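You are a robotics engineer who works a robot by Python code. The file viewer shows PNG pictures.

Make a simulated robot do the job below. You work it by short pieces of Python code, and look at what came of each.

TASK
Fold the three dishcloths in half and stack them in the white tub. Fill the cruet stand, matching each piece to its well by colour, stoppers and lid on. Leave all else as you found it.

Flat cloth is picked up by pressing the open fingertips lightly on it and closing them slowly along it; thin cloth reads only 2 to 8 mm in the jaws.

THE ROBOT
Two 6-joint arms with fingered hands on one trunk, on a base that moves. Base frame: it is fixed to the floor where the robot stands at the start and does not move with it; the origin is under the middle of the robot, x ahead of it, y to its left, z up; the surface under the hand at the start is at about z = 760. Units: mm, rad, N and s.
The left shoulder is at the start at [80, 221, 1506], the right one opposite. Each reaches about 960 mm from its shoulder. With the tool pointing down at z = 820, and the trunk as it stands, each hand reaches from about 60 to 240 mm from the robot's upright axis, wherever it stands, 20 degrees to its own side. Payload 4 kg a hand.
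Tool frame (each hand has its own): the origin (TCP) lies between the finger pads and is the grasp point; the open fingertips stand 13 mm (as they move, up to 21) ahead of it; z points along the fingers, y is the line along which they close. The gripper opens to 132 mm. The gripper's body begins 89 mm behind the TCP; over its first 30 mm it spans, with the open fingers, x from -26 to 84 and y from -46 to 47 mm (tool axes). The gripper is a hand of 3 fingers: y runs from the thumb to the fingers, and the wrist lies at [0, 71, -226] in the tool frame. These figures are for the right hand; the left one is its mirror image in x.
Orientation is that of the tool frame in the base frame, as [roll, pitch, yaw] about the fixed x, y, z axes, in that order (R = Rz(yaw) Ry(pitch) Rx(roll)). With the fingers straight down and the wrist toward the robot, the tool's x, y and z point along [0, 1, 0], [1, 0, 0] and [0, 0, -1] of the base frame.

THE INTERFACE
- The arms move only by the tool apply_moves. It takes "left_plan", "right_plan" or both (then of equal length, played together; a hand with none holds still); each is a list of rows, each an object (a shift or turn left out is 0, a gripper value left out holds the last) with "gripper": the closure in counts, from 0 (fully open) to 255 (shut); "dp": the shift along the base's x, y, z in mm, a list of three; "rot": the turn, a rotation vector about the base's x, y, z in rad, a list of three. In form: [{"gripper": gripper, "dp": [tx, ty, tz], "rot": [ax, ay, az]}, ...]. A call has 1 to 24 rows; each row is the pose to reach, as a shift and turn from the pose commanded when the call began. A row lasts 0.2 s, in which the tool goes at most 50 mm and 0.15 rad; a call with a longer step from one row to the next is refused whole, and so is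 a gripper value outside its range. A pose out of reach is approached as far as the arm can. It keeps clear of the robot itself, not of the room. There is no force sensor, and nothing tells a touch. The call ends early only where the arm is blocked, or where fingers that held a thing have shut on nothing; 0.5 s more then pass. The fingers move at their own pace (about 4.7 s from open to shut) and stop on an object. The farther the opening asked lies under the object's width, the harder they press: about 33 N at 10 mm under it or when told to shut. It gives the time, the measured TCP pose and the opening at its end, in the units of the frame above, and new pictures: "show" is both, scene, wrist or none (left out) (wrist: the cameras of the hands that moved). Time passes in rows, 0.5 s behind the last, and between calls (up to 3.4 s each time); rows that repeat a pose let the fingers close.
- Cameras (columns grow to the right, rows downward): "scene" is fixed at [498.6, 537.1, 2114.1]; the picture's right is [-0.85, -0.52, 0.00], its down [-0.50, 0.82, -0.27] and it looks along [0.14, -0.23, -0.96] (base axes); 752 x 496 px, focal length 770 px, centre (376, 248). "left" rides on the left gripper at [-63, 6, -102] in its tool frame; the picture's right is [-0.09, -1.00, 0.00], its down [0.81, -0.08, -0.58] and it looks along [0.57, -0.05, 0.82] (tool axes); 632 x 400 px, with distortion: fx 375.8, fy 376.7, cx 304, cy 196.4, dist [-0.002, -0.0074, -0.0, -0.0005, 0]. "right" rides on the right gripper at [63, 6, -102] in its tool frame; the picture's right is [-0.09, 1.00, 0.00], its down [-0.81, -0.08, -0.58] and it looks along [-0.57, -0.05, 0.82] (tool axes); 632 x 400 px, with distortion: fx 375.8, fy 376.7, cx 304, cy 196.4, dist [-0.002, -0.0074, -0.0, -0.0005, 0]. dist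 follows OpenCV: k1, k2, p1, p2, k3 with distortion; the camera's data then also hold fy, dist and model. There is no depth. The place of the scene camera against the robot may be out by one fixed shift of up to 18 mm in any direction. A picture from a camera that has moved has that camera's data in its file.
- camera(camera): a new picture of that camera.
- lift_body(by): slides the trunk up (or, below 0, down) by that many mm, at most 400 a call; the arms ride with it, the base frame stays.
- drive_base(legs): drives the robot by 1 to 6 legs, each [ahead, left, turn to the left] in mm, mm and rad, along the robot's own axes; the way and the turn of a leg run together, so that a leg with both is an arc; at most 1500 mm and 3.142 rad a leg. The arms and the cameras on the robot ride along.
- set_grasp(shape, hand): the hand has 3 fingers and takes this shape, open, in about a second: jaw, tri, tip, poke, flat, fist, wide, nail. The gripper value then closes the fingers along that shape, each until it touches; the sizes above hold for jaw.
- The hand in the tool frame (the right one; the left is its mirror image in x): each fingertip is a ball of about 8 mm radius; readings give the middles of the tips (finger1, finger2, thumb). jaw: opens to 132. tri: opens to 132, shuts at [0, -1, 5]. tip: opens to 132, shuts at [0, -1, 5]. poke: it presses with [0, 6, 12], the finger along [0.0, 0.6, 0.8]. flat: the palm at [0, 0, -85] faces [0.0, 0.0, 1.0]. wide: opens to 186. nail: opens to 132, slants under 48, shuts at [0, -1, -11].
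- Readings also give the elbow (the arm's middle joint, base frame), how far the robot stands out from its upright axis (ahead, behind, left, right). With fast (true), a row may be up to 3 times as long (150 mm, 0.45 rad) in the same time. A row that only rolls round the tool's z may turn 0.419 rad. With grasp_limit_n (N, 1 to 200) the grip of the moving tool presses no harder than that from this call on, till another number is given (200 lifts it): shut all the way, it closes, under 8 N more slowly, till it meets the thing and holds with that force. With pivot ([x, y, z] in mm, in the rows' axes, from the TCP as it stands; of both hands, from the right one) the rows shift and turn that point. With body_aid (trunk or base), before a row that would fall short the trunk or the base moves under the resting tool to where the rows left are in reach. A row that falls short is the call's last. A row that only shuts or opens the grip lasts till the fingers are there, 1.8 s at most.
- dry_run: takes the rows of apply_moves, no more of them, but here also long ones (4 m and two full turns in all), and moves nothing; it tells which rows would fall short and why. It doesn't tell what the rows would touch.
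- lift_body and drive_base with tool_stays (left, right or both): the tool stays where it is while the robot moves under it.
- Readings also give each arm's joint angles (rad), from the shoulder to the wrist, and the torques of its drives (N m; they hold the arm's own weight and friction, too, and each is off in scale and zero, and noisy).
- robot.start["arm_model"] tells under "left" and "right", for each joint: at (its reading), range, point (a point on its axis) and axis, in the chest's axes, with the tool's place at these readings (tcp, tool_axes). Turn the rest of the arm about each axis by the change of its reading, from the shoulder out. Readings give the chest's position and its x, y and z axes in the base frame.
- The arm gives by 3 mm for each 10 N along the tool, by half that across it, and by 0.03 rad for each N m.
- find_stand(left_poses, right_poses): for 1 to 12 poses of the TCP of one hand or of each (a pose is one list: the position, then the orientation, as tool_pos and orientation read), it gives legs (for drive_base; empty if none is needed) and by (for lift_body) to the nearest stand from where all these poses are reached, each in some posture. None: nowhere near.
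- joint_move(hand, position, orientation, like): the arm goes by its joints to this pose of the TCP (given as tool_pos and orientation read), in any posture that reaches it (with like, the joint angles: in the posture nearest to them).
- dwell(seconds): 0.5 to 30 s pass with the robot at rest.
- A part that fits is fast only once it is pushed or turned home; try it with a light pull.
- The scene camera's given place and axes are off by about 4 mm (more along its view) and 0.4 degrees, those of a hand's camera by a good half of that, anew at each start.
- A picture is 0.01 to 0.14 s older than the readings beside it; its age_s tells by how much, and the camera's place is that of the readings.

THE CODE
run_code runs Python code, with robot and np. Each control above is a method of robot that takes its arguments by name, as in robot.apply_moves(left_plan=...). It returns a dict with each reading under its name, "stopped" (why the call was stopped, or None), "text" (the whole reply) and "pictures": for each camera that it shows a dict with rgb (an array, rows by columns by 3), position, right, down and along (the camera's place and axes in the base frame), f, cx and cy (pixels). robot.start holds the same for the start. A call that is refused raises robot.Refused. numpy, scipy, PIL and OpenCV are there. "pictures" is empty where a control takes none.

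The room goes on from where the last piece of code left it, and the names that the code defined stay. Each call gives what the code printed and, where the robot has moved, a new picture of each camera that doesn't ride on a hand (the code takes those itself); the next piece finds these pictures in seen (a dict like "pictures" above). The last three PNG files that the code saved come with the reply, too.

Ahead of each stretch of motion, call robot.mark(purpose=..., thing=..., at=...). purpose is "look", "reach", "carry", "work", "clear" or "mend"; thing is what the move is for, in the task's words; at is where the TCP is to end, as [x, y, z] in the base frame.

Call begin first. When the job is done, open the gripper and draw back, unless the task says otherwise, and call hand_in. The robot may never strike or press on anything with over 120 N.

Request:
begin()

```text
The code runs in /workdir/runs/start0.
clock: 0.0
left_tool_pos: [441.9, 593.4, 900.5]
left_orientation: [-3.14, 0.003, 1.571]
left_gripper_width: 131.7
left_shape: jaw
left_fingertips: [[-12.0, 72.7, 4.5], [11.7, 73.9, 5.8], [0.1, -75.5, 4.5]]
left_joint angles: [0.714, 0.567, 0.0, 0.874, -0.469, -1.963, -0.778]
left_joint torques: [-0.99, 22.09, -0.38, 5.17, -0.33, -0.27, -0.06]
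left_elbow: [257.0, 374.0, 1210.0]
right_tool_pos: [547.2, 18.9, 901.6]
right_orientation: [-3.14, 0.0, 1.571]
right_gripper_width: 131.7
right_shape: jaw
right_fingertips: [[12.0, 73.9, 5.3], [-11.9, 74.1, 4.8], [-0.2, -75.4, 4.3]]
right_joint angles: [-0.419, 0.648, 0.0, 0.737, 0.295, -2.019, 0.459]
right_joint torques: [1.35, 22.11, 1.57, 4.7, 0.0, -0.29, -0.14]
right_elbow: [314.0, -117.0, 1230.0]
trunk travel left (down, up): [-759.0, 81.0]
robot x, y, heading: [-4.7, -2.3, -0.006]
stands out: [680.0, 290.0, 650.0, 310.0]
chest position: [4.4, 2.5, 1506.0]
chest axes: [[1.0, 0.0, -0.0029], [0.0, 1.0, -0.0017], [0.0029, 0.0017, 1.0]]
at 0 s; pictures: scene
```

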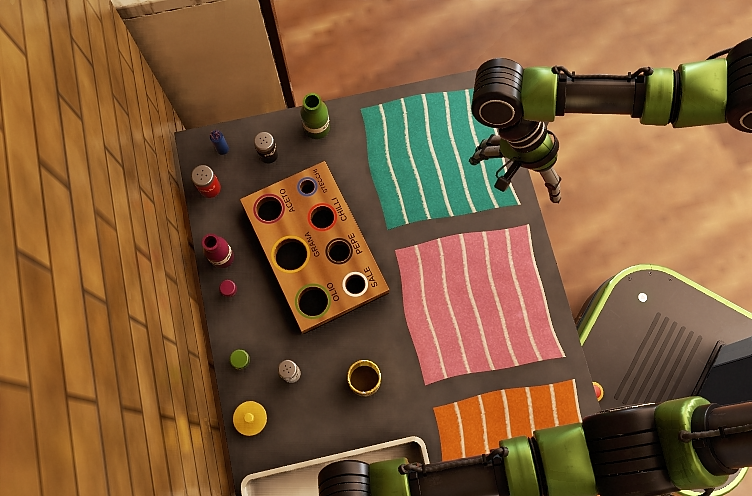

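```python
import json, cv2
from PIL import Image
s=robot.start
print(s.keys())
for k,v in s.items():
    if k not in('pictures','text'): print(k, v)
for c in ['scene','left','right']:
    r=robot.camera(camera=c)
    p=r['pictures'][c]
    print(c,{k:v for k,v in p.items() if k!='rgb'})
    im=Image.fromarray(p['rgb'])
    if c=='scene': im=im.resize((1504,992),Image.LANCZOS)
    else: im=im.resize((1264,800),Image.LANCZOS)
    im.save(f'{c}0.png')
```

```text
dict_keys(['stopped', 'text', 'clock', 'left_tool_pos', 'left_orientation', 'left_gripper_width', 'left_shape', 'left_fingertips', 'left_joint angles', 'left_joint torques', 'left_elbow', 'right_tool_pos', 'right_orientation', 'right_gripper_width', 'right_shape', 'right_fingertips', 'right_joint angles', 'right_joint torques', 'right_elbow', 'trunk travel left (down, up)', 'robot x, y, heading', 'stands out', 'chest position', 'chest axes', 'pictures', 'arm_model'])
stopped None
clock 0.0
left_tool_pos [441.9, 593.4, 900.5]
left_orientation [-3.14, 0.003, 1.571]
left_gripper_width 131.7
left_shape jaw
left_fingertips [[-12.0, 72.7, 4.5], [11.7, 73.9, 5.8], [0.1, -75.5, 4.5]]
left_joint angles [0.714, 0.567, 0.0, 0.874, -0.469, -1.963, -0.778]
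left_joint torques [-0.99, 22.09, -0.38, 5.17, -0.33, -0.27, -0.06]
left_elbow [257.0, 374.0, 1210.0]
right_tool_pos [547.2, 18.9, 901.6]
right_orientation [-3.14, 0.0, 1.571]
right_gripper_width 131.7
right_shape jaw
right_fingertips [[12.0, 73.9, 5.3], [-11.9, 74.1, 4.8], [-0.2, -75.4, 4.3]]
right_joint angles [-0.419, 0.648, 0.0, 0.737, 0.295, -2.019, 0.459]
right_joint torques [1.35, 22.11, 1.57, 4.7, 0.0, -0.29, -0.14]
right_elbow [314.0, -117.0, 1230.0]
trunk travel left (down, up) [-759.0, 81.0]
robot x, y, heading [-4.7, -2.3, -0.006]
stands out [680.0, 290.0, 650.0, 310.0]
chest position [4.4, 2.5, 1506.0]
chest axes [[1.0, 0.0, -0.0029], [0.0, 1.0, -0.0017], [0.0029, 0.0017, 1.0]]
arm_model {'left': {'at': [0.71297, 0.56758, 0.0, 0.87389, -0.47019, -1.96384, -0.77894], 'range': [[-1.8675, 1.8675], [-1.15192, 2.16421], [0.0, 0.0], [0.03491, 2.56563], [-2.86234, 2.86234], [-2.00713, 2.00713], [-3.00197, 3.00197]], 'point': [[75.3, 218.1, 104.3], [75.6, 218.3, 0.7], [121.6, 258.0, -93.9], [253.1, 371.6, -294.3], [331.7, 439.5, -345.7], [506.2, 590.4, -374.9], [461.5, 590.4, -428.7]], 'axis': [[-0.0029, -0.0017, 1.0], [0.6541, -0.7564, 0.0007], [0.0, 0.0, 0.0], [0.6541, -0.7564, 0.0007], [-0.7505, -0.6489, 0.1255], [0.5403, -0.7117, -0.4489], [0.639, -0.0001, 0.7692]], 'slides': [False, False, False, False, False, False, False], 'tcp': [436.6, 590.4, -600.8], 'tool_axes': [[0.0001, 1.0, 0.0], [1.0, -0.0001, 0.0049], [0.0049, 0.0, -1.0]]}, 'right': {'at': [-0.41836, 0.64699, 0.0, 0.73723, 0.29461, -2.01882, 0.4585], 'range': [[-1.8675, 1.8675], [-1.15192, 2.16421], [0.0, 0.0], [0.03491, 2.56563], [-2.86234, 2.86234], [-2.00713, 2.00713], [-3.00197, 3.00197]], 'point': [[75.3, -223.5, 103.6], [75.6, -223.3, 0.0], [137.8, -195.6, -89.5], [310.6, -118.7, -275.5], [402.6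, -77.8, -332.7], [611.6, 15.1, -375.1], [566.8, 15.3, -428.9]], 'axis': [[0.0029, 0.0017, -1.0], [0.4063, -0.9138, -0.0003], [0.0, 0.0, 0.0], [0.4063, -0.9138, -0.0003], [0.8984, 0.3995, -0.1821], [0.3404, -0.8958, -0.2859], [-0.6392, 0.0026, -0.769]], 'slides': [False, False, False, False, False, False, False], 'tcp': [541.9, 15.8, -601.0], 'tool_axes': [[0.0, 1.0, 0.0033], [1.0, 0.0, 0.0046], [0.0046, 0.0033, -1.0]]}}
scene {'position': array([ 498.6,  537.1, 2114.1]), 'right': array([-0.8549, -0.5187,  0.    ]), 'down': array([-0.4993,  0.8229, -0.271 ]), 'along': array([ 0.1406, -0.2316, -0.9626]), 'f': 769.5, 'cx': 376.0, 'cy': 248.0, 'age_s': 0.027}
left {'position': array([ 447.7,  530.7, 1003.4]), 'right': array([-0.9957, -0.093 ,  0.0011]), 'down': array([-0.0757,  0.8169,  0.5719]), 'along': array([-0.0541,  0.5693, -0.8203]), 'f': 375.8, 'cx': 304.0, 'cy': 196.4, 'fy': 376.7, 'dist': array([-0.002 , -0.0074, -0.    , -0.0005,  0.    ]), 'model': 'radial', 'age_s': 0.048}
right {'position': array([ 552.9,   81.9, 1004.2]), 'right': array([ 9.957e-01, -9.230e-02, -6.000e-04]), 'down': array([-0.0751, -0.8142,  0.5757]), 'along': array([-0.0536, -0.5733, -0.8177]), 'f': 375.8, 'cx': 304.0, 'cy': 196.4, 'fy': 376.7, 'dist': array([-0.002 , -0.0074, -0.    , -0.0005,  0.    ]), 'model': 'radial', 'age_s': 0.051}
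at 0 s; pictures: scene0.png, left0.png, right0.png
```

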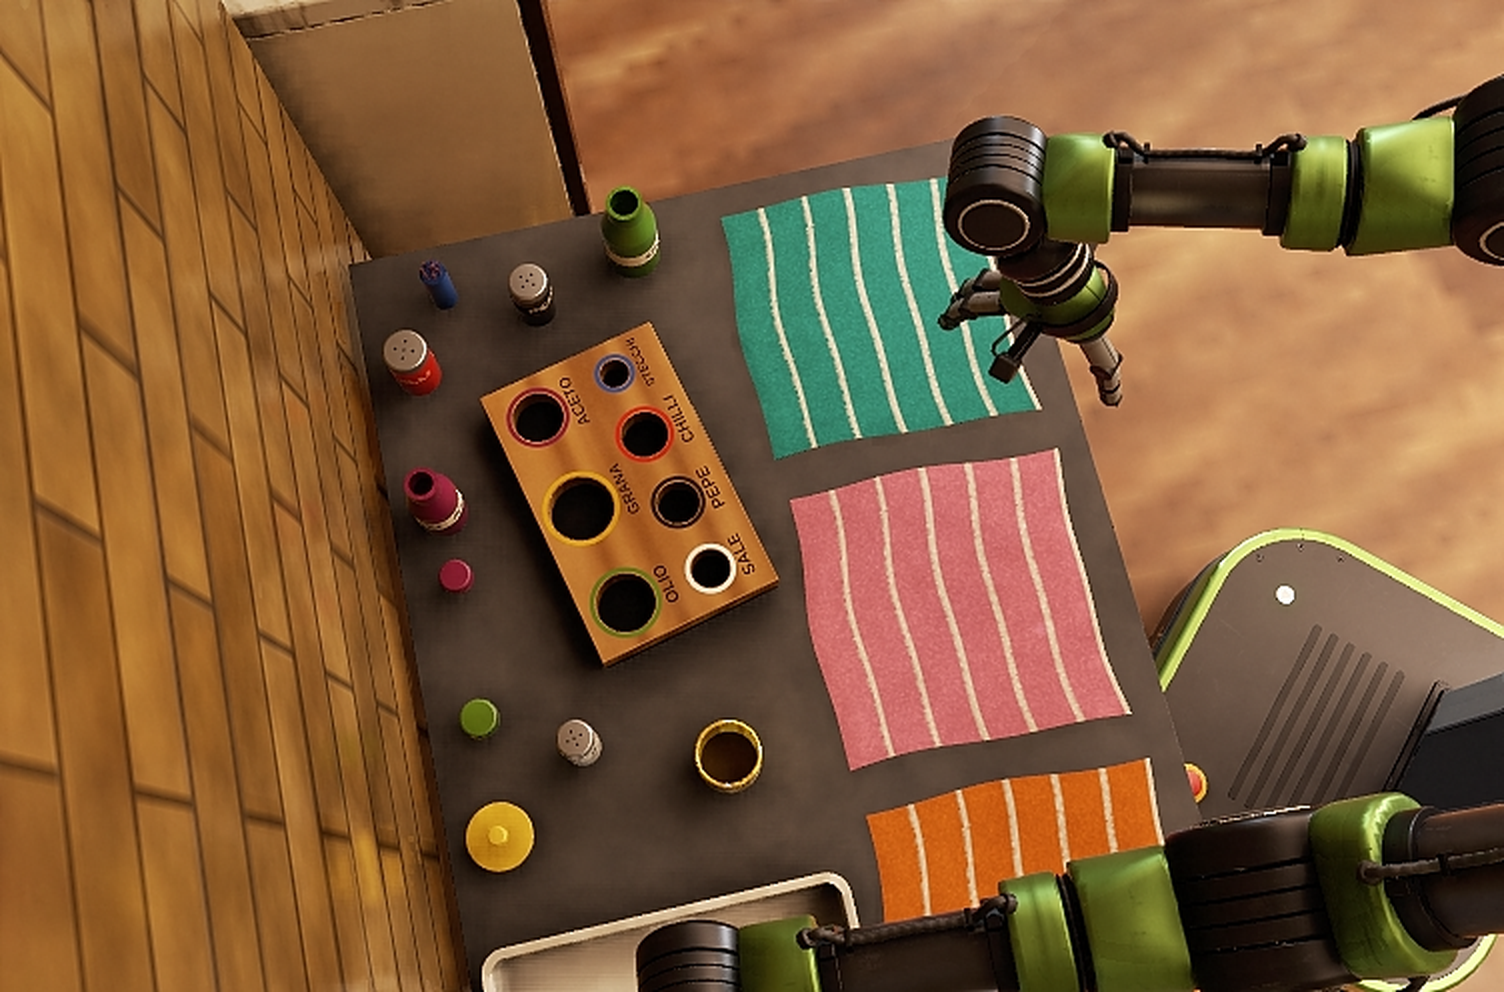

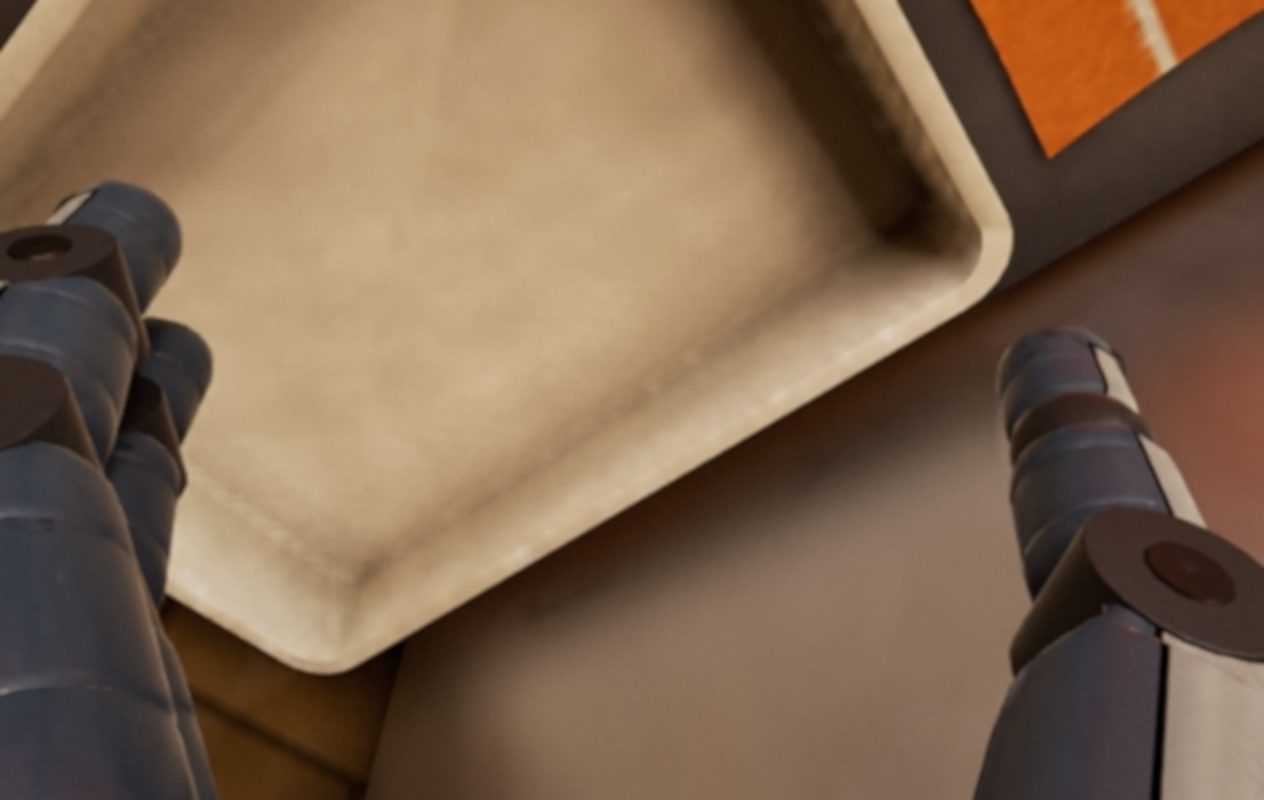

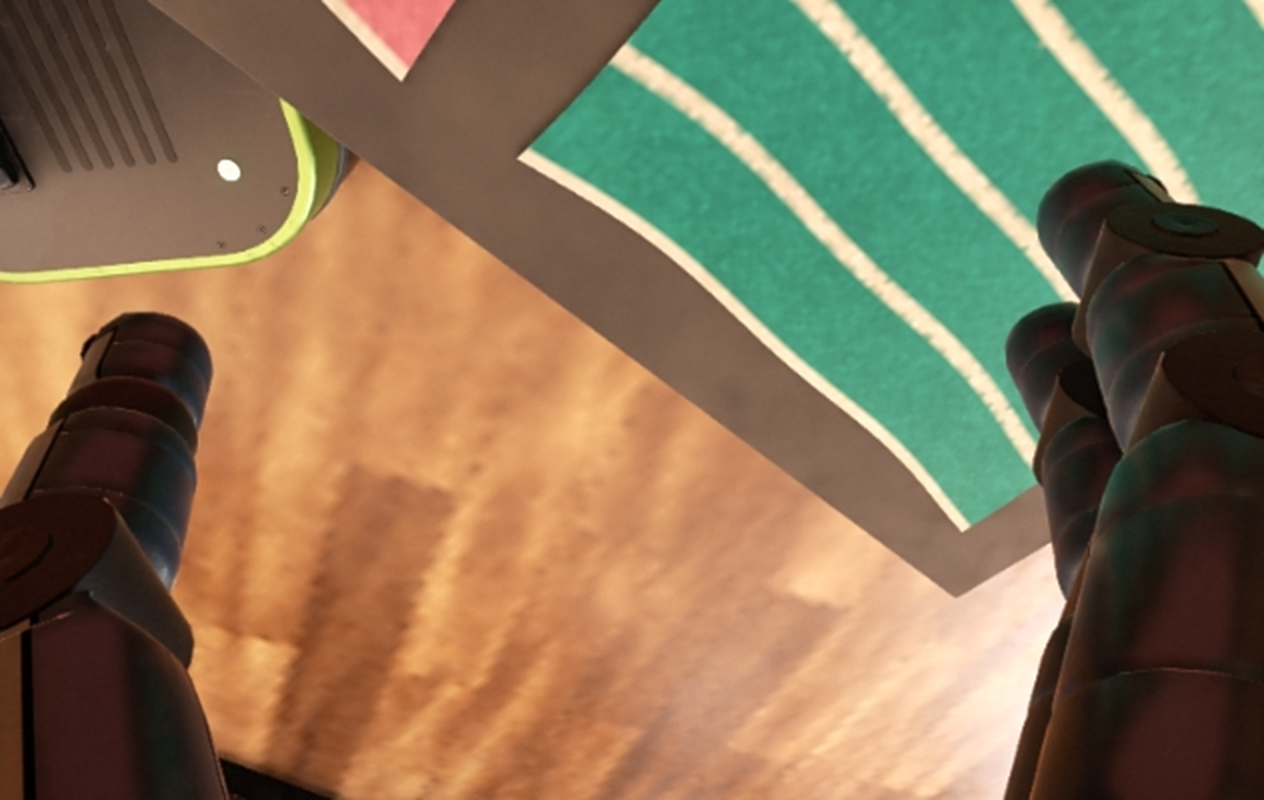

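```python
from scipy.spatial.transform import Rotation as Rot
from PIL import ImageDraw
np.set_printoptions(precision=1,suppress=True,linewidth=160)
P0={c:robot.camera(camera=c)['pictures'][c] for c in ['scene','left','right']}
def ray(p,u,v):
    f=p['f'];fy=p.get('fy',f)
    x=(u-p['cx'])/f;y=(v-p['cy'])/fy
    if 'dist' in p:
        K=np.array([[f,0,p['cx']],[0,fy,p['cy']],[0,0,1.]])
        x,y=cv2.undistortPoints(np.array([[[u,v]]],float),K,np.array(p['dist'],float))[0,0]
    d=np.array(p['along'])+x*np.array(p['right'])+y*np.array(p['down'])
    return np.array(p['position'],float),d/np.linalg.norm(d)
def onz(p,u,v,z=760):
    o,d=ray(p,u,v);return o+d*(z-o[2])/d[2]
def proj(p,X):
    X=np.asarray(X,float);d=X-np.array(p['position'])
    z=d@np.array(p['along']);x=d@np.array(p['right'])/z;y=d@np.array(p['down'])/z
    if 'dist' in p:
        k1,k2,p1,p2,k3=p['dist'];r2=x*x+y*y
        r2=np.minimum(r2,2.5)
        c=1+k1*r2+k2*r2**2+k3*r2**3
        x,y=x*c+2*p1*x*y+p2*(r2+2*x*x),y*c+p1*(r2+2*y*y)+2*p2*x*y
    return np.stack([p['cx']+p['f']*x,p['cy']+p.get('fy',p['f'])*y],-1)
def tri(obs):
    A=np.zeros((3,3));b=np.zeros(3);L=[]
    for p,u,v in obs:
        o,d=ray(p,u,v);M=np.eye(3)-np.outer(d,d);A+=M;b+=M@o;L.append((o,M))
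    X=np.linalg.solve(A,b)
    return X,[round(float(np.linalg.norm(M@(X-o))),1) for o,M in L]
def topmap(p,z=760,xr=(200,1250),yr=(-300,1100),s=1.0,grid=100):
    xs=np.arange(xr[1],xr[0],-1/s);ys=np.arange(yr[1],yr[0],-1/s)
    X,Y=np.meshgrid(xs,ys,indexing='ij')
    W=np.stack([X,Y,np.full_like(X,z)],-1)
    uv=proj(p,W).astype(np.float32)
    im=cv2.remap(p['rgb'],uv[...,0],uv[...,1],cv2.INTER_CUBIC)
    I=Image.fromarray(im);D=ImageDraw.Draw(I)
    for x in range(int(np.ceil(xr[0]/grid)*grid),int(xr[1]),grid):
        r=(xr[1]-x)*s;D.line([(0,r),(I.width,r)],fill=(0,255,255),width=1);D.text((2,r),f'x{x}',fill=(255,255,255))
    for y in range(int(np.ceil(yr[0]/grid)*grid),int(yr[1]),grid):
        c=(yr[1]-y)*s;D.line([(c,0),(c,I.height)],fill=(0,255,255),width=1);D.text((c,2),f'y{y}',fill=(255,255,255))
    return I
topmap(P0['scene']).save('map.png')
S=P0['scene']
pts={'teal FL':(387,229),'teal FR':(361,109),'teal NL':(520.5,204.5),'pink FR':(395.5,250),'pink NR':(529,224.5),'pink FL':(425.5,385),'pink NL':(565.5,356.5),'or FR':(433.5,407.5),'or NR':(575,379),'table FR':(175,132.5)}
for k,(u,v) in pts.items(): print(k,onz(S,u,v))
print(tri([(S,520.5,204.5),(P0['right'],259,79)]), onz(P0['right'],259,79))
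print(tri([(S,529,224.5),(P0['right'],201.5,40)]), onz(P0['right'],201.5,40))
print('teal NR',onz(P0['right'],482,266),'table NR',onz(P0['right'],478,299))
print('or FL',onz(P0['left'],525,79))
```

```text
teal FL [697.9 169.7 760. ]
teal FR [865.4 -11.5 760. ]
teal NL [510.4   0.3 760. ]
pink FR [664.  196.1 760. ]
pink NR [478.5  26.5 760. ]
pink FL [494.2 378.4 760. ]
pink NL [308.7 207.9 760. ]
or FR [463.  404.5 760. ]
or NR [276.5 234.2 760. ]
table FR [1143.2  214.5  760. ]
(array([512.3,  -1.5, 746.2]), [3.8, 3.8]) [516.3   6.4 760. ]
(array([480.9,  28.7, 755.2]), [4.4, 4.4]) [485.   33.4 760. ]
teal NR [ 691.9 -181.6  760. ] table NR [ 696.2 -227.8  760. ]
or FL [297.1 593.9 760. ]
at 0 s; pictures: map.png
```

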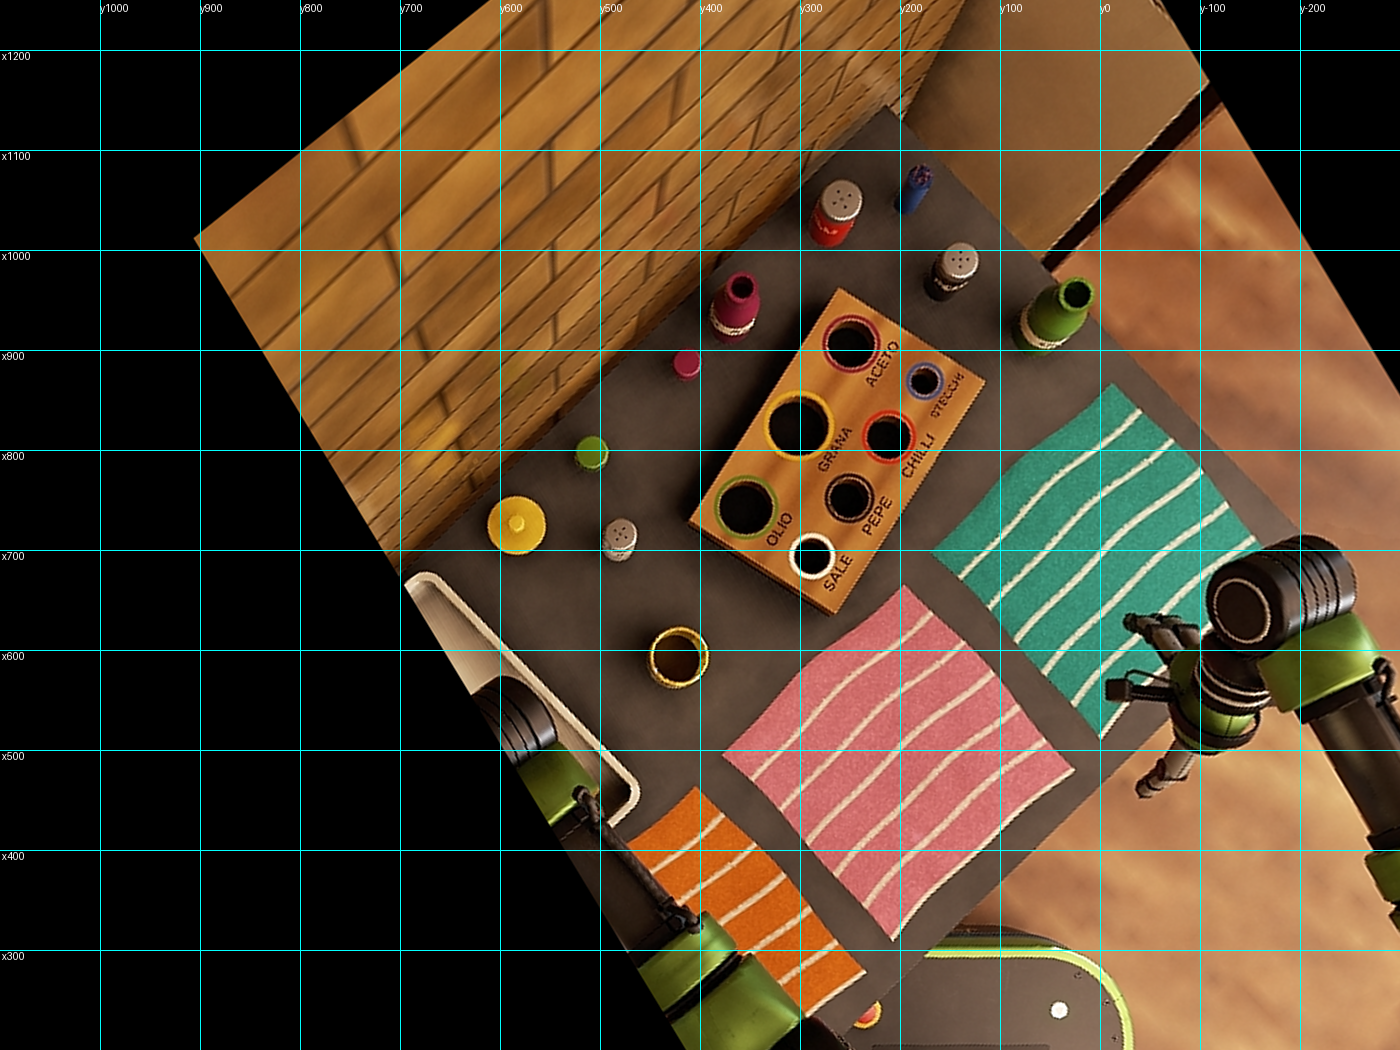

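```python
L=P0['left'];Rr=P0['right']
# table frame
a=onz(Rr,478,299);b=onz(Rr,75,0);c=onz(S,600,411);d=onz(S,531,172)
print('near edge',a,b,c,d, np.degrees(np.arctan2(*(b-a)[[1,0]])),np.degrees(np.arctan2(*(c-d)[[1,0]])))
e=onz(S,175,132.5);f=onz(S,236,495);print('far edge',e,f,np.degrees(np.arctan2(*(f-e)[[1,0]])))
g=onz(S,472,71);print('right edge',e,g,np.degrees(np.arctan2(*(e-g)[[1,0]])))
print('left edge',onz(L,632,69),onz(L,500,144))
TH=np.radians(43.5);U=np.array([np.cos(TH),np.sin(TH),0]);V=np.array([-np.sin(TH),np.cos(TH),0]);Z=np.array([0,0,1.])
def T(u,v,z=0): return u*U+v*V+z*Z
def uv(X): X=np.asarray(X,float);return np.stack([X@U,X@V,X[...,2]],-1)
for z in (800,810,820,830,840,850):
    print(z,'scene near rim',uv(onz(S,427,452,z)),'right rim',uv(onz(S,400,439,z)),uv(onz(S,260,472,z)),'far',uv(onz(S,241,490,z)))
    print('    left near rim',uv(onz(L,450,0,z)),uv(onz(L,500,98,z)),'left rim',uv(onz(L,490,152,z)),uv(onz(L,185,330,z)),'far',uv(onz(L,140,330,z)),uv(onz(L,85,298,z)),'right',uv(onz(L,0,26,z)))
print('floor corners',uv(onz(L,440,118,763)),uv(onz(L,178,290,763)))
Image.fromarray(S['rgb'][60:330,150:420]).resize((1350,1350),Image.BICUBIC).save('z1.png')
Image.fromarray(S['rgb'][300:496,200:460]).resize((1300,980),Image.BICUBIC).save('z2.png')
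Image.fromarray(S['rgb'][240:496,540:752]).resize((848,1024),Image.BICUBIC).save('z3.png')
```

```text
near edge [ 696.2 -227.8  760. ] [416.9  62.1 760. ] [214.5 260.6 760. ] [524.2 -66.8 760. ] 133.93344937589524 133.4146605412045
far edge [1143.2  214.5  760. ] [673.9 700.8 760. ] 133.97923975243748
right edge [1143.2  214.5  760. ] [ 722.4 -193.3  760. ] 44.10364036437837
left edge [230.5 580.8 760. ] [295.1 640.8 760. ]
800 scene near rim [644.9  44.7 800. ] right rim [683.9  14.9 800. ] [919.8  17.4 800. ] far [954.9  38.6 800. ]
    left near rim [650.2 141.1 800. ] [649.9 203.6 800. ] left rim [667.8 232.8 800. ] [947.5 235.9 800. ] far [978.5 211.5 800. ] [979.5 157.3 800. ] right [833.3  11.7 800. ]
810 scene near rim [645.6  44.7 810. ] right rim [684.3  15.1 810. ] [918.4  17.6 810. ] far [953.2  38.7 810. ]
    left near rim [652.2 138.  810. ] [651.9 197.4 810. ] left rim [668.9 225.1 810. ] [934.8 228.1 810. ] far [964.3 204.9 810. ] [965.3 153.3 810. ] right [826.2  14.9 810. ]
820 scene near rim [646.3  44.7 820. ] right rim [684.6  15.4 820. ] [916.9  17.9 820. ] far [951.5  38.7 820. ]
    left near rim [654.2 134.8 820. ] [653.9 191.1 820. ] left rim [670.  217.4 820. ] [922.1 220.3 820. ] far [950.2 198.3 820. ] [951.1 149.4 820. ] right [819.2  18.1 820. ]
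830 scene near rim [646.9  44.7 830. ] right rim [685.   15.6 830. ] [915.5  18.1 830. ] far [949.8  38.8 830. ]
    left near rim [656.1 131.7 830. ] [655.9 184.9 830. ] left rim [671.1 209.8 830. ] [909.5 212.4 830. ] far [936.  191.6 830. ] [936.8 145.4 830. ] right [812.1  21.3 830. ]
840 scene near rim [647.6  44.7 840. ] right rim [685.4  15.8 840. ] [914.1  18.3 840. ] far [948.1  38.8 840. ]
    left near rim [658.1 128.5 840. ] [657.8 178.7 840. ] left rim [672.2 202.1 840. ] [896.8 204.6 840. ] far [921.8 185.  840. ] [922.6 141.5 840. ] right [805.1  24.5 840. ]
850 scene near rim [648.2  44.7 850. ] right rim [685.7  16.1 850. ] [912.6  18.5 850. ] far [946.4  38.9 850. ]
    left near rim [660.  125.3 850. ] [659.8 172.4 850. ] left rim [673.3 194.4 850. ] [884.2 196.8 850. ] far [907.6 178.4 850. ] [908.4 137.5 850. ] right [798.1  27.7 850. ]
floor corners [680.3 215.  763. ] [953.1 219.6 763. ]
at 0 s; pictures: z1.png, z2.png, z3.png
```

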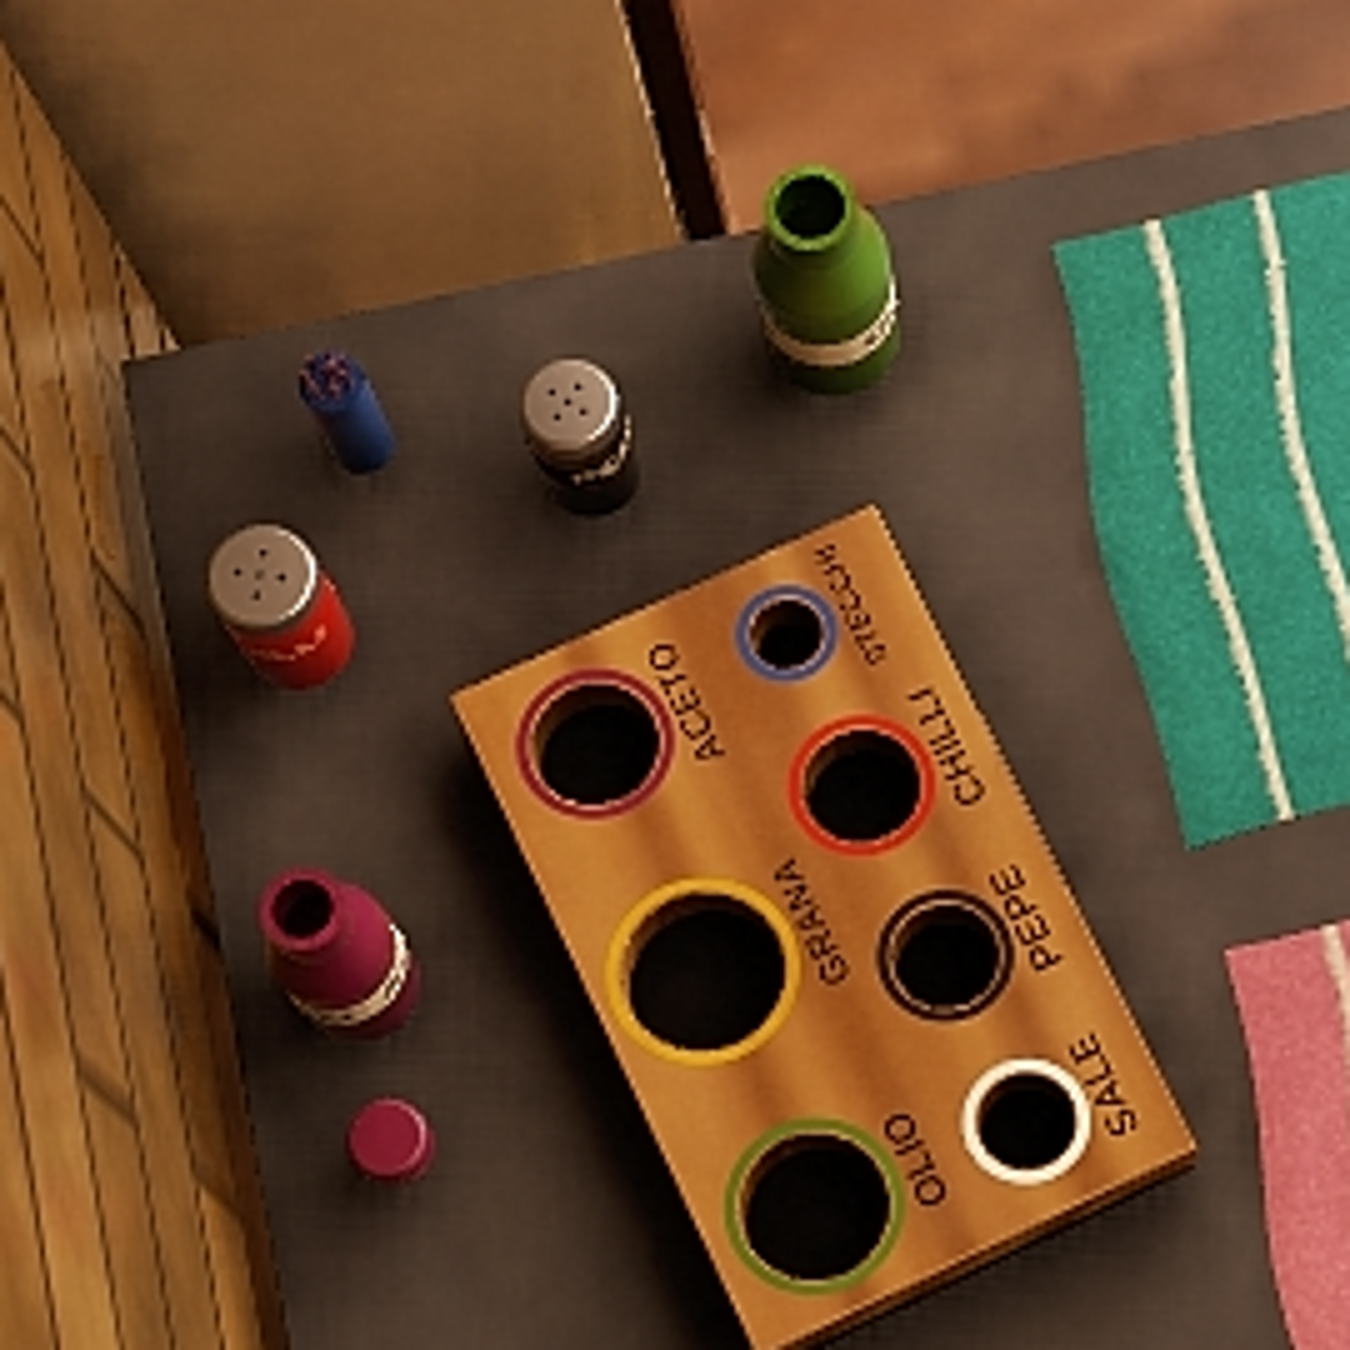

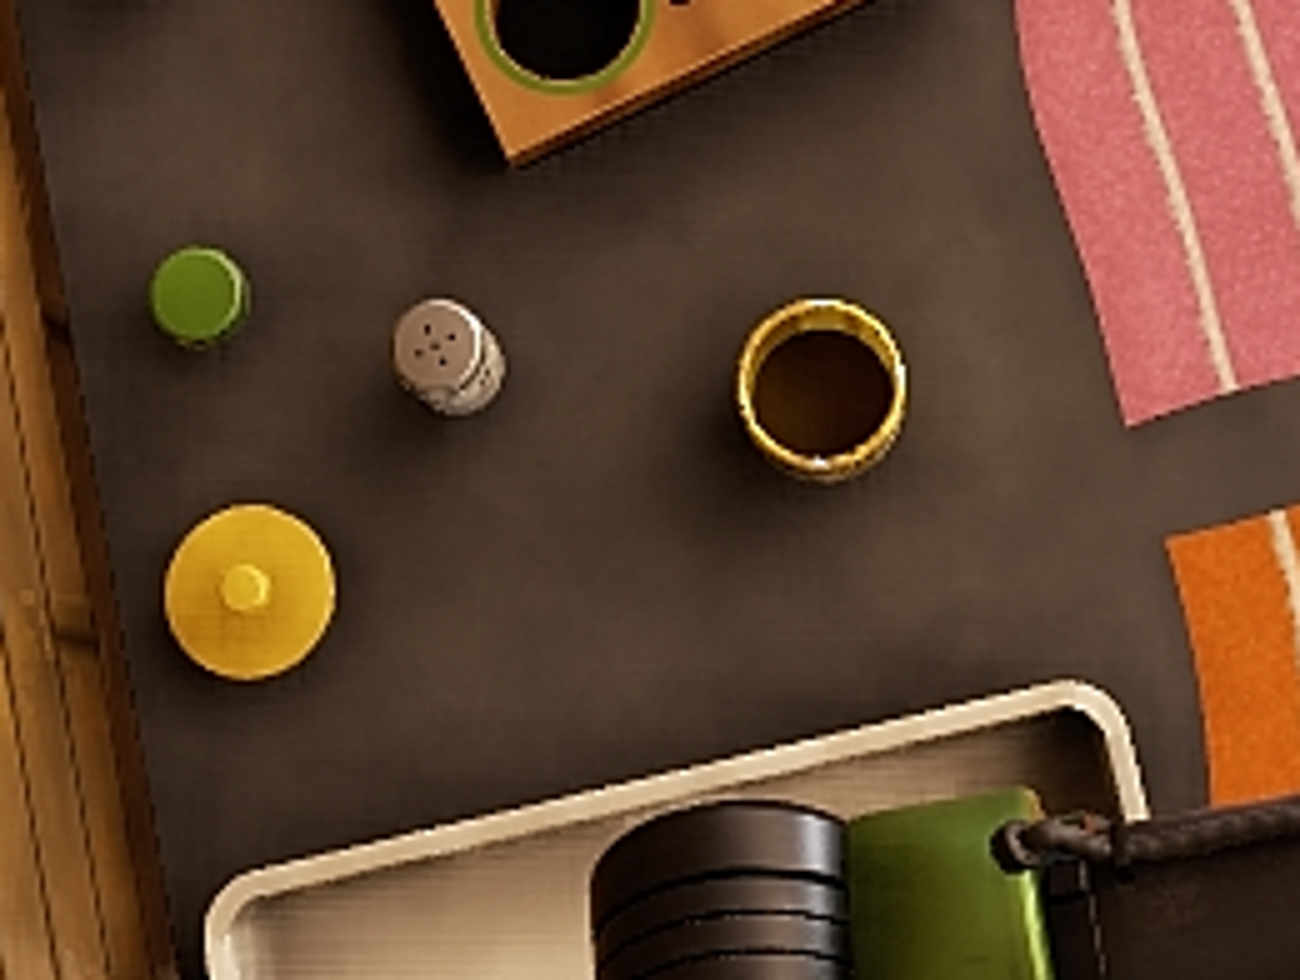

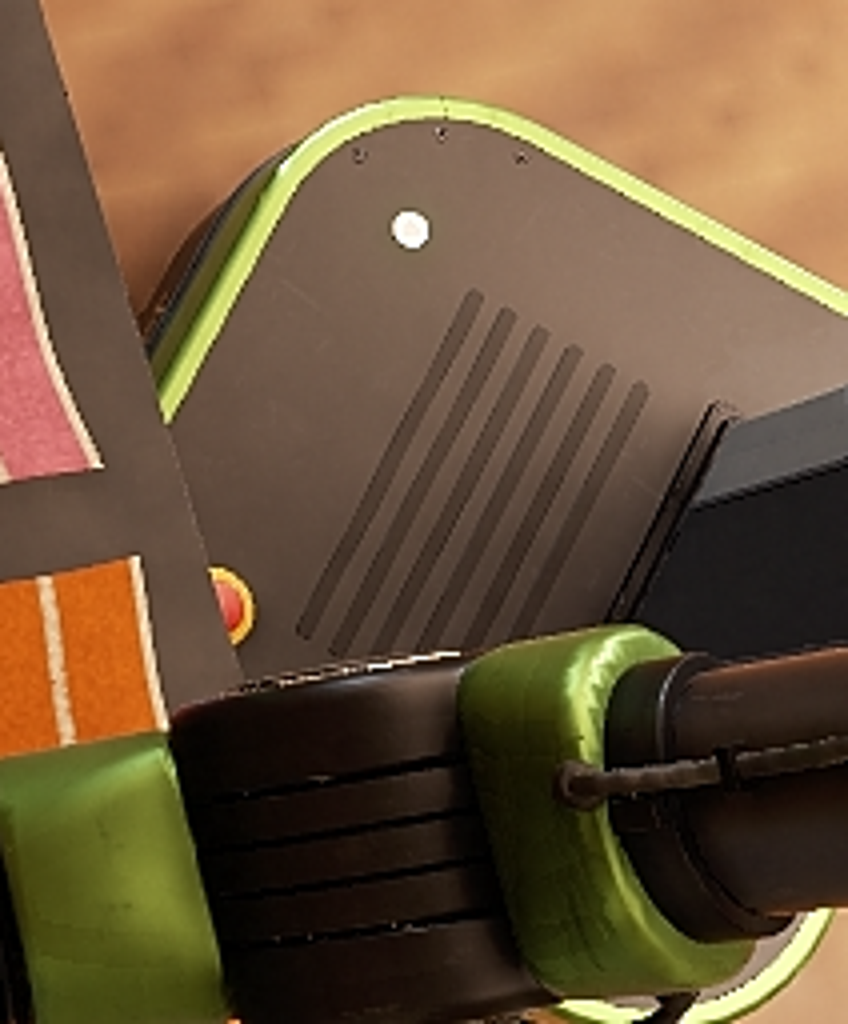

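```python
from scipy.optimize import least_squares
TH=np.radians(44);U=np.array([np.cos(TH),np.sin(TH),0]);V=np.array([-np.sin(TH),np.cos(TH),0])
AM=robot.start['arm_model']
CA0=np.array(robot.start['chest axes']).T
JI=[0,1,3,4,5,6]
def rv(a): return Rot.from_rotvec(a).as_matrix()
def rod(ax,t):
    K=np.array([[0,-ax[2],ax[1]],[ax[2],0,-ax[0]],[-ax[1],ax[0],0]]);return np.eye(3)+np.sin(t)*K+(1-np.cos(t))*K@K
MD={}
for h in AM:
    m=AM[h];ax=np.array(m['axis'])[JI];ax/=np.linalg.norm(ax,axis=1)[:,None]
    MD[h]=dict(ax=ax,pt=np.array(m['point'])[JI],q0=np.array(m['at'])[JI],lo=np.array(m['range'])[JI,0],hi=np.array(m['range'])[JI,1],tcp=np.array(m['tcp']),R=Rot.from_matrix(np.array(m['tool_axes']).T).as_matrix())
def fk(h,q,full=False):
    m=MD[h];R=np.eye(3);t=np.zeros(3);pts=[];axs=[]
    for i in range(6):
        pts.append(R@m['pt'][i]+t);axs.append(R@m['ax'][i])
        Ri=rod(m['ax'][i],q[i]-m['q0'][i]);ti=m['pt'][i]-Ri@m['pt'][i]
        t=R@ti+t;R=R@Ri
    p=R@m['tcp']+t;Rt=R@m['R']
    return (p,Rt,np.array(pts),np.array(axs)) if full else (p,Rt)
def chest(st):
    # st=(u,v,heading_deg (abs), chest z)
    Rc=rod([0,0,1],np.radians(st[2]))
    return T(st[0],st[1],st[3])+Rc@np.array([4.4,2.5,0]),Rc@CA0
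def ik1(h,p,R,q):
    m=MD[h];q=np.array(q,float)
    for it in range(60):
        pp,RR,pts,axs=fk(h,q,True)
        e=np.r_[(p-pp)/300,Rot.from_matrix(R@RR.T).as_rotvec()]
        if np.linalg.norm(e)<1e-4: break
        J=np.vstack([np.cross(axs,pp-pts).T/300,axs.T])
        dq=np.linalg.solve(J.T@J+1e-3*np.eye(6),J.T@e)
        n=np.abs(dq).max()
        if n>0.5:dq*=0.5/n
        q=np.clip(q+dq,m['lo'],m['hi'])
    return q,np.linalg.norm(e)
def ik(h,st,p,R,q=None):
    c,Rc=chest(st);pl=Rc.T@(p-c);Rl=Rc.T@R
    if q is not None: return ik1(h,pl,Rl,q)
    out=[]
    for j5 in(-2,-.7,.7,2):
        for j6 in(-1.2,1.2):
            for j7 in(-2,0,2):
                q,e=ik1(h,pl,Rl,[0,.6,.9,j5,j6,j7])
                if e<2e-3 and not any(np.abs(q-o).max()<.05 for o in out): out.append(q)
    return out
def Rdown(yaw_deg):
    # tool straight down, tool y at this heading relative to table u (deg)
    a=TH+np.radians(yaw_deg);y=np.array([np.cos(a),np.sin(a),0]);z=np.array([0,0,-1.]);return np.stack([np.cross(y,z),y,z],1)
def f2(q): return '['+' '.join(f'{x:.2f}' for x in q)+']'
for h in MD:
    p,R,pts,axs=fk(h,MD[h]['q0'],True);print(h,'wrist in tool',R.T@(pts[4]-p),'axis',f2(R.T@axs[5]),np.linalg.norm(pts[2]-pts[1]),np.linalg.norm(pts[4]-pts[2]))
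for zc in(1400,1300,1200):
  for ub in (0,150):
    st=(ub,130,44,zc)
    for h,u,yaws in(('left',410,(90,)),('right',410,(-90,)),('left',610,(90,)),('right',610,(-90,)),('left',710,(90,)),('right',710,(-90,)),('left',905,(90,)),('right',905,(-90,))):
        for yw in yaws:
            print(st,h,u,yw,[f2(q) for q in ik(h,st,T(u,130,775),Rdown(yw))])
```

```text
left wrist in tool [   0.    70.7 -225.6] axis [-0.00 0.64 -0.77] 376.8715165676494 344.1357435664014
right wrist in tool [   0.    70.7 -225.6] axis [0.00 -0.64 0.77] 376.9169802489668 344.12730202644485
(0, 130, 44, 1400) left 410 90 ['[-0.43 -0.05 1.66 0.65 -1.34 1.93]', '[-0.43 -0.05 1.66 -2.50 1.34 -1.21]']
(0, 130, 44, 1400) right 410 -90 ['[-0.43 -0.05 1.66 0.65 -1.34 1.93]', '[-0.43 -0.05 1.66 -2.50 1.34 -1.21]']
(0, 130, 44, 1400) left 610 90 ['[-0.28 0.52 0.89 0.70 -1.27 1.68]', '[-0.28 0.52 0.89 -2.44 1.27 -1.46]']
(0, 130, 44, 1400) right 610 -90 ['[-0.28 0.52 0.89 0.70 -1.27 1.68]', '[-0.28 0.52 0.89 -2.44 1.27 -1.46]']
(0, 130, 44, 1400) left 710 90 []
(0, 130, 44, 1400) right 710 -90 []
(0, 130, 44, 1400) left 905 90 []
(0, 130, 44, 1400) right 905 -90 []
(150, 130, 44, 1400) left 410 90 ['[-0.70 -0.39 1.96 0.57 -1.15 2.14]', '[-0.70 -0.39 1.96 -2.57 1.15 -1.00]']
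(150, 130, 44, 1400) right 410 -90 ['[-0.69 -0.39 1.96 0.57 -1.15 2.14]', '[-0.70 -0.39 1.96 -2.57 1.15 -1.00]']
(150, 130, 44, 1400) left 610 90 ['[-0.38 0.07 1.52 0.66 -1.35 1.88]', '[-0.38 0.07 1.52 -2.48 1.35 -1.26]']
(150, 130, 44, 1400) right 610 -90 ['[-0.38 0.07 1.52 0.66 -1.35 1.88]', '[-0.38 0.07 1.52 -2.48 1.35 -1.26]']
(150, 130, 44, 1400) left 710 90 ['[-0.30 0.35 1.16 0.68 -1.33 1.76]', '[-0.30 0.35 1.16 -2.46 1.33 -1.38]']
(150, 130, 44, 1400) right 710 -90 ['[-0.30 0.35 1.16 0.68 -1.33 1.76]', '[-0.30 0.35 1.16 -2.46 1.33 -1.38]']
(150, 130, 44, 1400) left 905 90 []
(150, 130, 44, 1400) right 905 -90 []
(0, 130, 44, 1300) left 410 90 ['[-0.43 -0.03 1.93 0.63 -1.57 2.11]', '[-0.43 -0.03 1.93 -2.52 1.57 -1.04]']
(0, 130, 44, 1300) right 410 -90 ['[-0.43 -0.03 1.93 0.62 -1.57 2.11]', '[-0.43 -0.03 1.93 -2.52 1.57 -1.04]']
(0, 130, 44, 1300) left 610 90 ['[-0.28 0.48 1.25 0.67 -1.52 1.88]', '[-0.28 0.48 1.25 -2.47 1.52 -1.26]']
(0, 130, 44, 1300) right 610 -90 ['[-0.28 0.48 1.24 0.67 -1.52 1.88]', '[-0.28 0.48 1.24 -2.47 1.52 -1.26]']
(0, 130, 44, 1300) left 710 90 ['[-0.23 0.90 0.50 0.71 -1.29 1.64]', '[-0.23 0.90 0.50 -2.43 1.29 -1.50]']
(0, 130, 44, 1300) right 710 -90 ['[-0.23 0.90 0.50 0.71 -1.29 1.64]', '[-0.23 0.90 0.50 -2.43 1.29 -1.50]']
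(0, 130, 44, 1300) left 905 90 []
(0, 130, 44, 1300) right 905 -90 []
(150, 130, 44, 1300) left 410 90 ['[-0.70 -0.38 2.24 0.52 -1.40 2.30]', '[-0.70 -0.38 2.24 -2.62 1.40 -0.84]']
(150, 130, 44, 1300) right 410 -90 ['[-0.69 -0.38 2.24 0.52 -1.40 2.30]', '[-0.70 -0.38 2.24 -2.62 1.40 -0.84]']
(150, 130, 44, 1300) left 610 90 ['[-0.38 0.09 1.80 0.64 -1.59 2.06]', '[-0.38 0.09 1.80 -2.50 1.58 -1.08]']
(150, 130, 44, 1300) right 610 -90 ['[-0.38 0.09 1.80 0.64 -1.58 2.06]', '[-0.38 0.09 1.80 -2.50 1.58 -1.08]']
(150, 130, 44, 1300) left 710 90 ['[-0.30 0.34 1.46 0.66 -1.56 1.95]', '[-0.30 0.34 1.46 -2.48 1.56 -1.19]']
(150, 130, 44, 1300) right 710 -90 ['[-0.30 0.34 1.46 0.66 -1.56 1.95]', '[-0.30 0.34 1.46 -2.48 1.56 -1.19]']
(150, 130, 44, 1300) left 905 90 []
(150, 130, 44, 1300) right 905 -90 []
(0, 130, 44, 1200) left 410 90 ['[-0.43 0.07 2.13 0.65 -1.81 2.28]', '[-0.43 0.07 2.13 -2.50 1.81 -0.86]']
(0, 130, 44, 1200) right 410 -90 ['[-0.43 0.07 2.13 0.65 -1.81 2.28]', '[-0.43 0.07 2.13 -2.50 1.81 -0.86]']
(0, 130, 44, 1200) left 610 90 ['[-0.28 0.53 1.46 0.68 -1.72 2.05]', '[-0.28 0.53 1.46 -2.47 1.72 -1.10]']
(0, 130, 44, 1200) right 610 -90 ['[-0.28 0.53 1.46 0.68 -1.72 2.05]', '[-0.28 0.53 1.46 -2.47 1.72 -1.10]']
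(0, 130, 44, 1200) left 710 90 ['[-0.23 0.84 0.91 0.68 -1.56 1.86]', '[-0.23 0.84 0.91 -2.47 1.56 -1.28]']
(0, 130, 44, 1200) right 710 -90 ['[-0.23 0.84 0.91 0.68 -1.56 1.86]', '[-0.23 0.84 0.91 -2.47 1.56 -1.28]']
(0, 130, 44, 1200) left 905 90 []
(0, 130, 44, 1200) right 905 -90 []
(150, 130, 44, 1200) left 410 90 ['[-0.70 -0.27 2.48 0.52 -1.69 2.47]', '[-0.70 -0.27 2.47 -2.62 1.69 -0.67]']
(150, 130, 44, 1200) right 410 -90 ['[-0.69 -0.27 2.47 0.52 -1.69 2.47]', '[-0.70 -0.27 2.47 -2.62 1.69 -0.67]']
(150, 130, 44, 1200) left 610 90 ['[-0.38 0.18 1.99 0.66 -1.81 2.23]', '[-0.38 0.18 1.99 -2.48 1.81 -0.91]']
(150, 130, 44, 1200) right 610 -90 ['[-0.38 0.18 1.99 0.66 -1.81 2.23]', '[-0.38 0.18 1.99 -2.48 1.81 -0.91]']
(150, 130, 44, 1200) left 710 90 ['[-0.30 0.41 1.66 0.68 -1.77 2.11]', '[-0.30 0.41 1.66 -2.47 1.77 -1.03]']
(150, 130, 44, 1200) right 710 -90 ['[-0.30 0.41 1.66 0.68 -1.77 2.11]', '[-0.30 0.41 1.66 -2.47 1.77 -1.03]']
(150, 130, 44, 1200) left 905 90 ['[-0.22 1.13 0.33 0.70 -1.35 1.67]', '[-0.22 1.13 0.33 -2.44 1.35 -1.47]', '[-0.22 1.25 0.09 -2.42 1.25 -1.56]']
(150, 130, 44, 1200) right 905 -90 ['[-0.22 1.13 0.33 0.70 -1.35 1.67]', '[-0.22 1.13 0.33 -2.44 1.35 -1.47]', '[-0.22 1.25 0.09 -2.42 1.25 -1.56]']
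at 0 s; pictures: none, as the robot has not moved
```

```python
def shifted(p,d): q=dict(p);q['position']=np.array(p['position'])+np.array(d,float);return q
S1=shifted(S,[6,6.5,0])
X,e=tri([(S1,642.5,297.3),(Rr,114.3,85)]);print('dot',X,e);zb=X[2]
for n,(u,v) in dict(colFR=(720,341),colF=(692.5,395),front=(581,345),front2=(611,285),corner=(650,264.5),right=(752,317),red=(595,391)).items(): print(n,onz(S1,u,v,zb))
for n,(u,v) in dict(col=(16,93),front=(146,50),right=(0,141),corner=(145,122)).items(): print(n,onz(Rr,u,v,zb))
# objects: base centres (approx) in table frame
for n,(u,v,z) in dict(olio=(317,127,760),pepe=(268.5,154,760),stec=(222.5,148,760),chilli=(209.5,186,760),aceto=(221.5,255,760),stopA=(228,288,780),stopO=(240,359,780),sale=(292,374,760),lid=(250,418,770),grana=(364.5,378,800),
   wSale=(355,284,795),wPepe=(339,251,795),wChilli=(322,216.5,795),wStec=(307,186.5,795),wAceto=(269,208.5,795),wGrana=(290.5,254,795),wOlio=(313,301,795)).items(): print(n,uv(onz(S1,u,v,z)))
for k,(u,v) in pts0.items() if 'pts0' in globals() else {'teal FL':(387,229),'teal FR':(361,109),'teal NL':(520.5,204.5),'pink FR':(395.5,250),'pink NR':(529,224.5),'pink FL':(425.5,385),'pink NL':(565.5,356.5),'or FR':(433.5,407.5),'or NR':(575,379),'table FR':(175,132.5)}.items(): print(k,uv(onz(S1,u,v)))
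print('teal NR',uv(onz(Rr,482,266)),'table NR',uv(onz(Rr,478,299)),'or FL',uv(onz(L,525,79)),'left edge',uv(onz(L,632,69)))
```

```text
dot [ 150.1 -134.   260.1] [0.7, 0.7]
colFR [ -57.8 -134.5  260.1]
colF [-55.4  17.7 260.1]
front [225.4  48.7 260.1]
front2 [ 230.  -122.3  260.1]
corner [ 170.5 -219.6  260.1]
right [-100.1 -229.   260.1]
red [146.8 129.4 260.1]
col [ -56.  -130.   260.1]
front [236.2 -73.7 260.1]
right [-148.8 -230.   260.1]
corner [ 185.3 -216.5  260.1]
olio [ 713.5 -590.6  760. ]
pepe [ 814.2 -556.5  760. ]
stec [ 897.1 -587.8  760. ]
chilli [ 933.7 -517.5  760. ]
aceto [ 934.2 -380.5  760. ]
stopA [ 930.3 -311.8  780. ]
stopO [ 931.4 -183.1  780. ]
sale [ 850.2 -140.6  760. ]
lid [933.7 -81.8 770. ]
grana [ 728.5 -101.5  800. ]
wSale [ 709.2 -265.7  795. ]
wPepe [ 724.1 -330.8  795. ]
wChilli [ 740.6 -400.6  795. ]
wStec [ 755.6 -462.9  795. ]
wAceto [ 830.9 -436.6  795. ]
wGrana [ 809.3 -344.4  795. ]
wOlio [ 787.3 -252.1  795. ]
teal FL [ 628.8 -362.2  760. ]
teal FR [ 623.3 -608.9  760. ]
teal NL [ 376.2 -353.9  760. ]
pink FR [ 622.6 -319.7  760. ]
pink NR [ 371.5 -312.9  760. ]
pink FL [627.2 -70.6 760. ]
pink NL [375.3 -64.4 760. ]
or FR [622.9 -30.2 760. ]
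or NR [370.4 -23.1 760. ]
table FR [ 980.2 -639.3  760. ]
teal NR [ 371.5 -611.3  760. ] table NR [ 342.5 -647.5  760. ] or FL [626.2 220.8 760. ] left edge [569.2 257.7 760. ]
at 0 s; pictures: none, as the robot has not moved
```

```python
def seed(h,yaw): return [-0.3,0.4,1.3,0.68,-1.5,1.9]
def marg(h,st,p,R,q=None):
    q,e=ik(h,st,p,R,seed(h,0) if q is None else q)
    if e>3e-3: return -1,q
    m=MD[h];mm=np.minimum(q-m['lo'],m['hi']-q);mm[2]=min(q[2]-0.3,m['hi'][2]-q[2]);
    return mm.min(),q
def base_clear(st,legs=((355,415,195,258),(355,415,-647,-585))):
    d=np.radians(st[2]-44);best=1e9
    for (u0,u1,v0,v1) in legs:
        for pu in(u0,u1):
            for pv in(v0,v1):
                du,dv=pu-st[0],pv-st[1];x=du*np.cos(d)+dv*np.sin(d);y=-du*np.sin(d)+dv*np.cos(d)
                qx=abs(x+20)-(270-60);qy=abs(y)-(250-60)
                best=min(best,np.hypot(max(qx,0),max(qy,0))+min(max(qx,qy),0)-60)
    return best
res=[]
for far in('left','right'):
  near='right' if far=='left' else 'left'
  yw={'left':90,'right':-90}
  for dl in(-44,-30,-15,0,15):
    best=None
    for ub in range(0,301,50):
      for vb in range(-250,251,50):
        if base_clear((ub,vb,44+dl))<30: continue
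        for zc in(1250,1320):
          st=(ub,vb,44+dl,zc)
          m=min(marg(h,st,T(u,v,z),Rdown(yw[h]))[0] for h,u in((far,890),(near,720)) for v,z in((180,775),(20,930)))
          if best is None or m>best[0]: best=(m,st)
    print(far,dl,best)
```

```text
left -44 (-1, (0, -250, 0, 1250))
left -30 (-1, (0, -250, 14, 1250))
left -15 (np.float64(0.005115427015026874), (250, -100, 29, 1320))
left 0 (np.float64(0.18352296154779313), (200, -100, 44, 1320))
left 15 (np.float64(0.12149910360763988), (250, -150, 59, 1320))
right -44 (-1, (0, -250, 0, 1250))
right -30 (-1, (0, -250, 14, 1250))
right -15 (-1, (0, -250, 29, 1250))
right 0 (-1, (0, -250, 44, 1250))
right 15 (-1, (0, -250, 59, 1250))
at 0 s; pictures: none, as the robot has not moved
```

```python
def onu(p,px,py,u):
    o,d=ray(p,px,py);return o+d*(u-o@U)/(d@U)
def onv(p,px,py,v):
    o,d=ray(p,px,py);return o+d*(v-o@V)/(d@V)
for u in(985,1000,1050):
    print(u,uv(onu(L,201,325,u)),uv(onu(L,183,399,u)),'| right cab',uv(onu(S1,186,128,u)),uv(onu(S1,118,8,u)))
print(uv(onz(Rr,175,78,120)),onz(Rr,175,78,120),onz(Rr,175,78,30))
im=np.clip((L['rgb']/255.)**0.6*255,0,255).astype(np.uint8);Image.fromarray(im).resize((1264,800),Image.BICUBIC).save('z1.png')
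im=np.clip((S['rgb'][:260,60:340]/255.)**0.7*255,0,255).astype(np.uint8);Image.fromarray(im).resize((1120,1040),Image.BICUBIC).save('z2.png')
```

```text
985 [985.  265.9 756.7] [985.  267.3 832.9] | right cab [ 985.  -728.   593.6] [ 985.  -726.9 1046.3]
1000 [1000.   275.8  744.1] [1000.   277.3  824.2] | right cab [1000.  -775.2  500.3] [1000.  -774.   980.8]
1050 [1050.   309.   702.2] [1050.   310.6  795.2] | right cab [1050.  -932.4  189.2] [1050.  -931.   762.3]
[  42.1 -278.4  120. ] [ 223.7 -171.   120. ] [ 190.1 -196.7   30. ]
at 0 s; pictures: z1.png, z2.png
```

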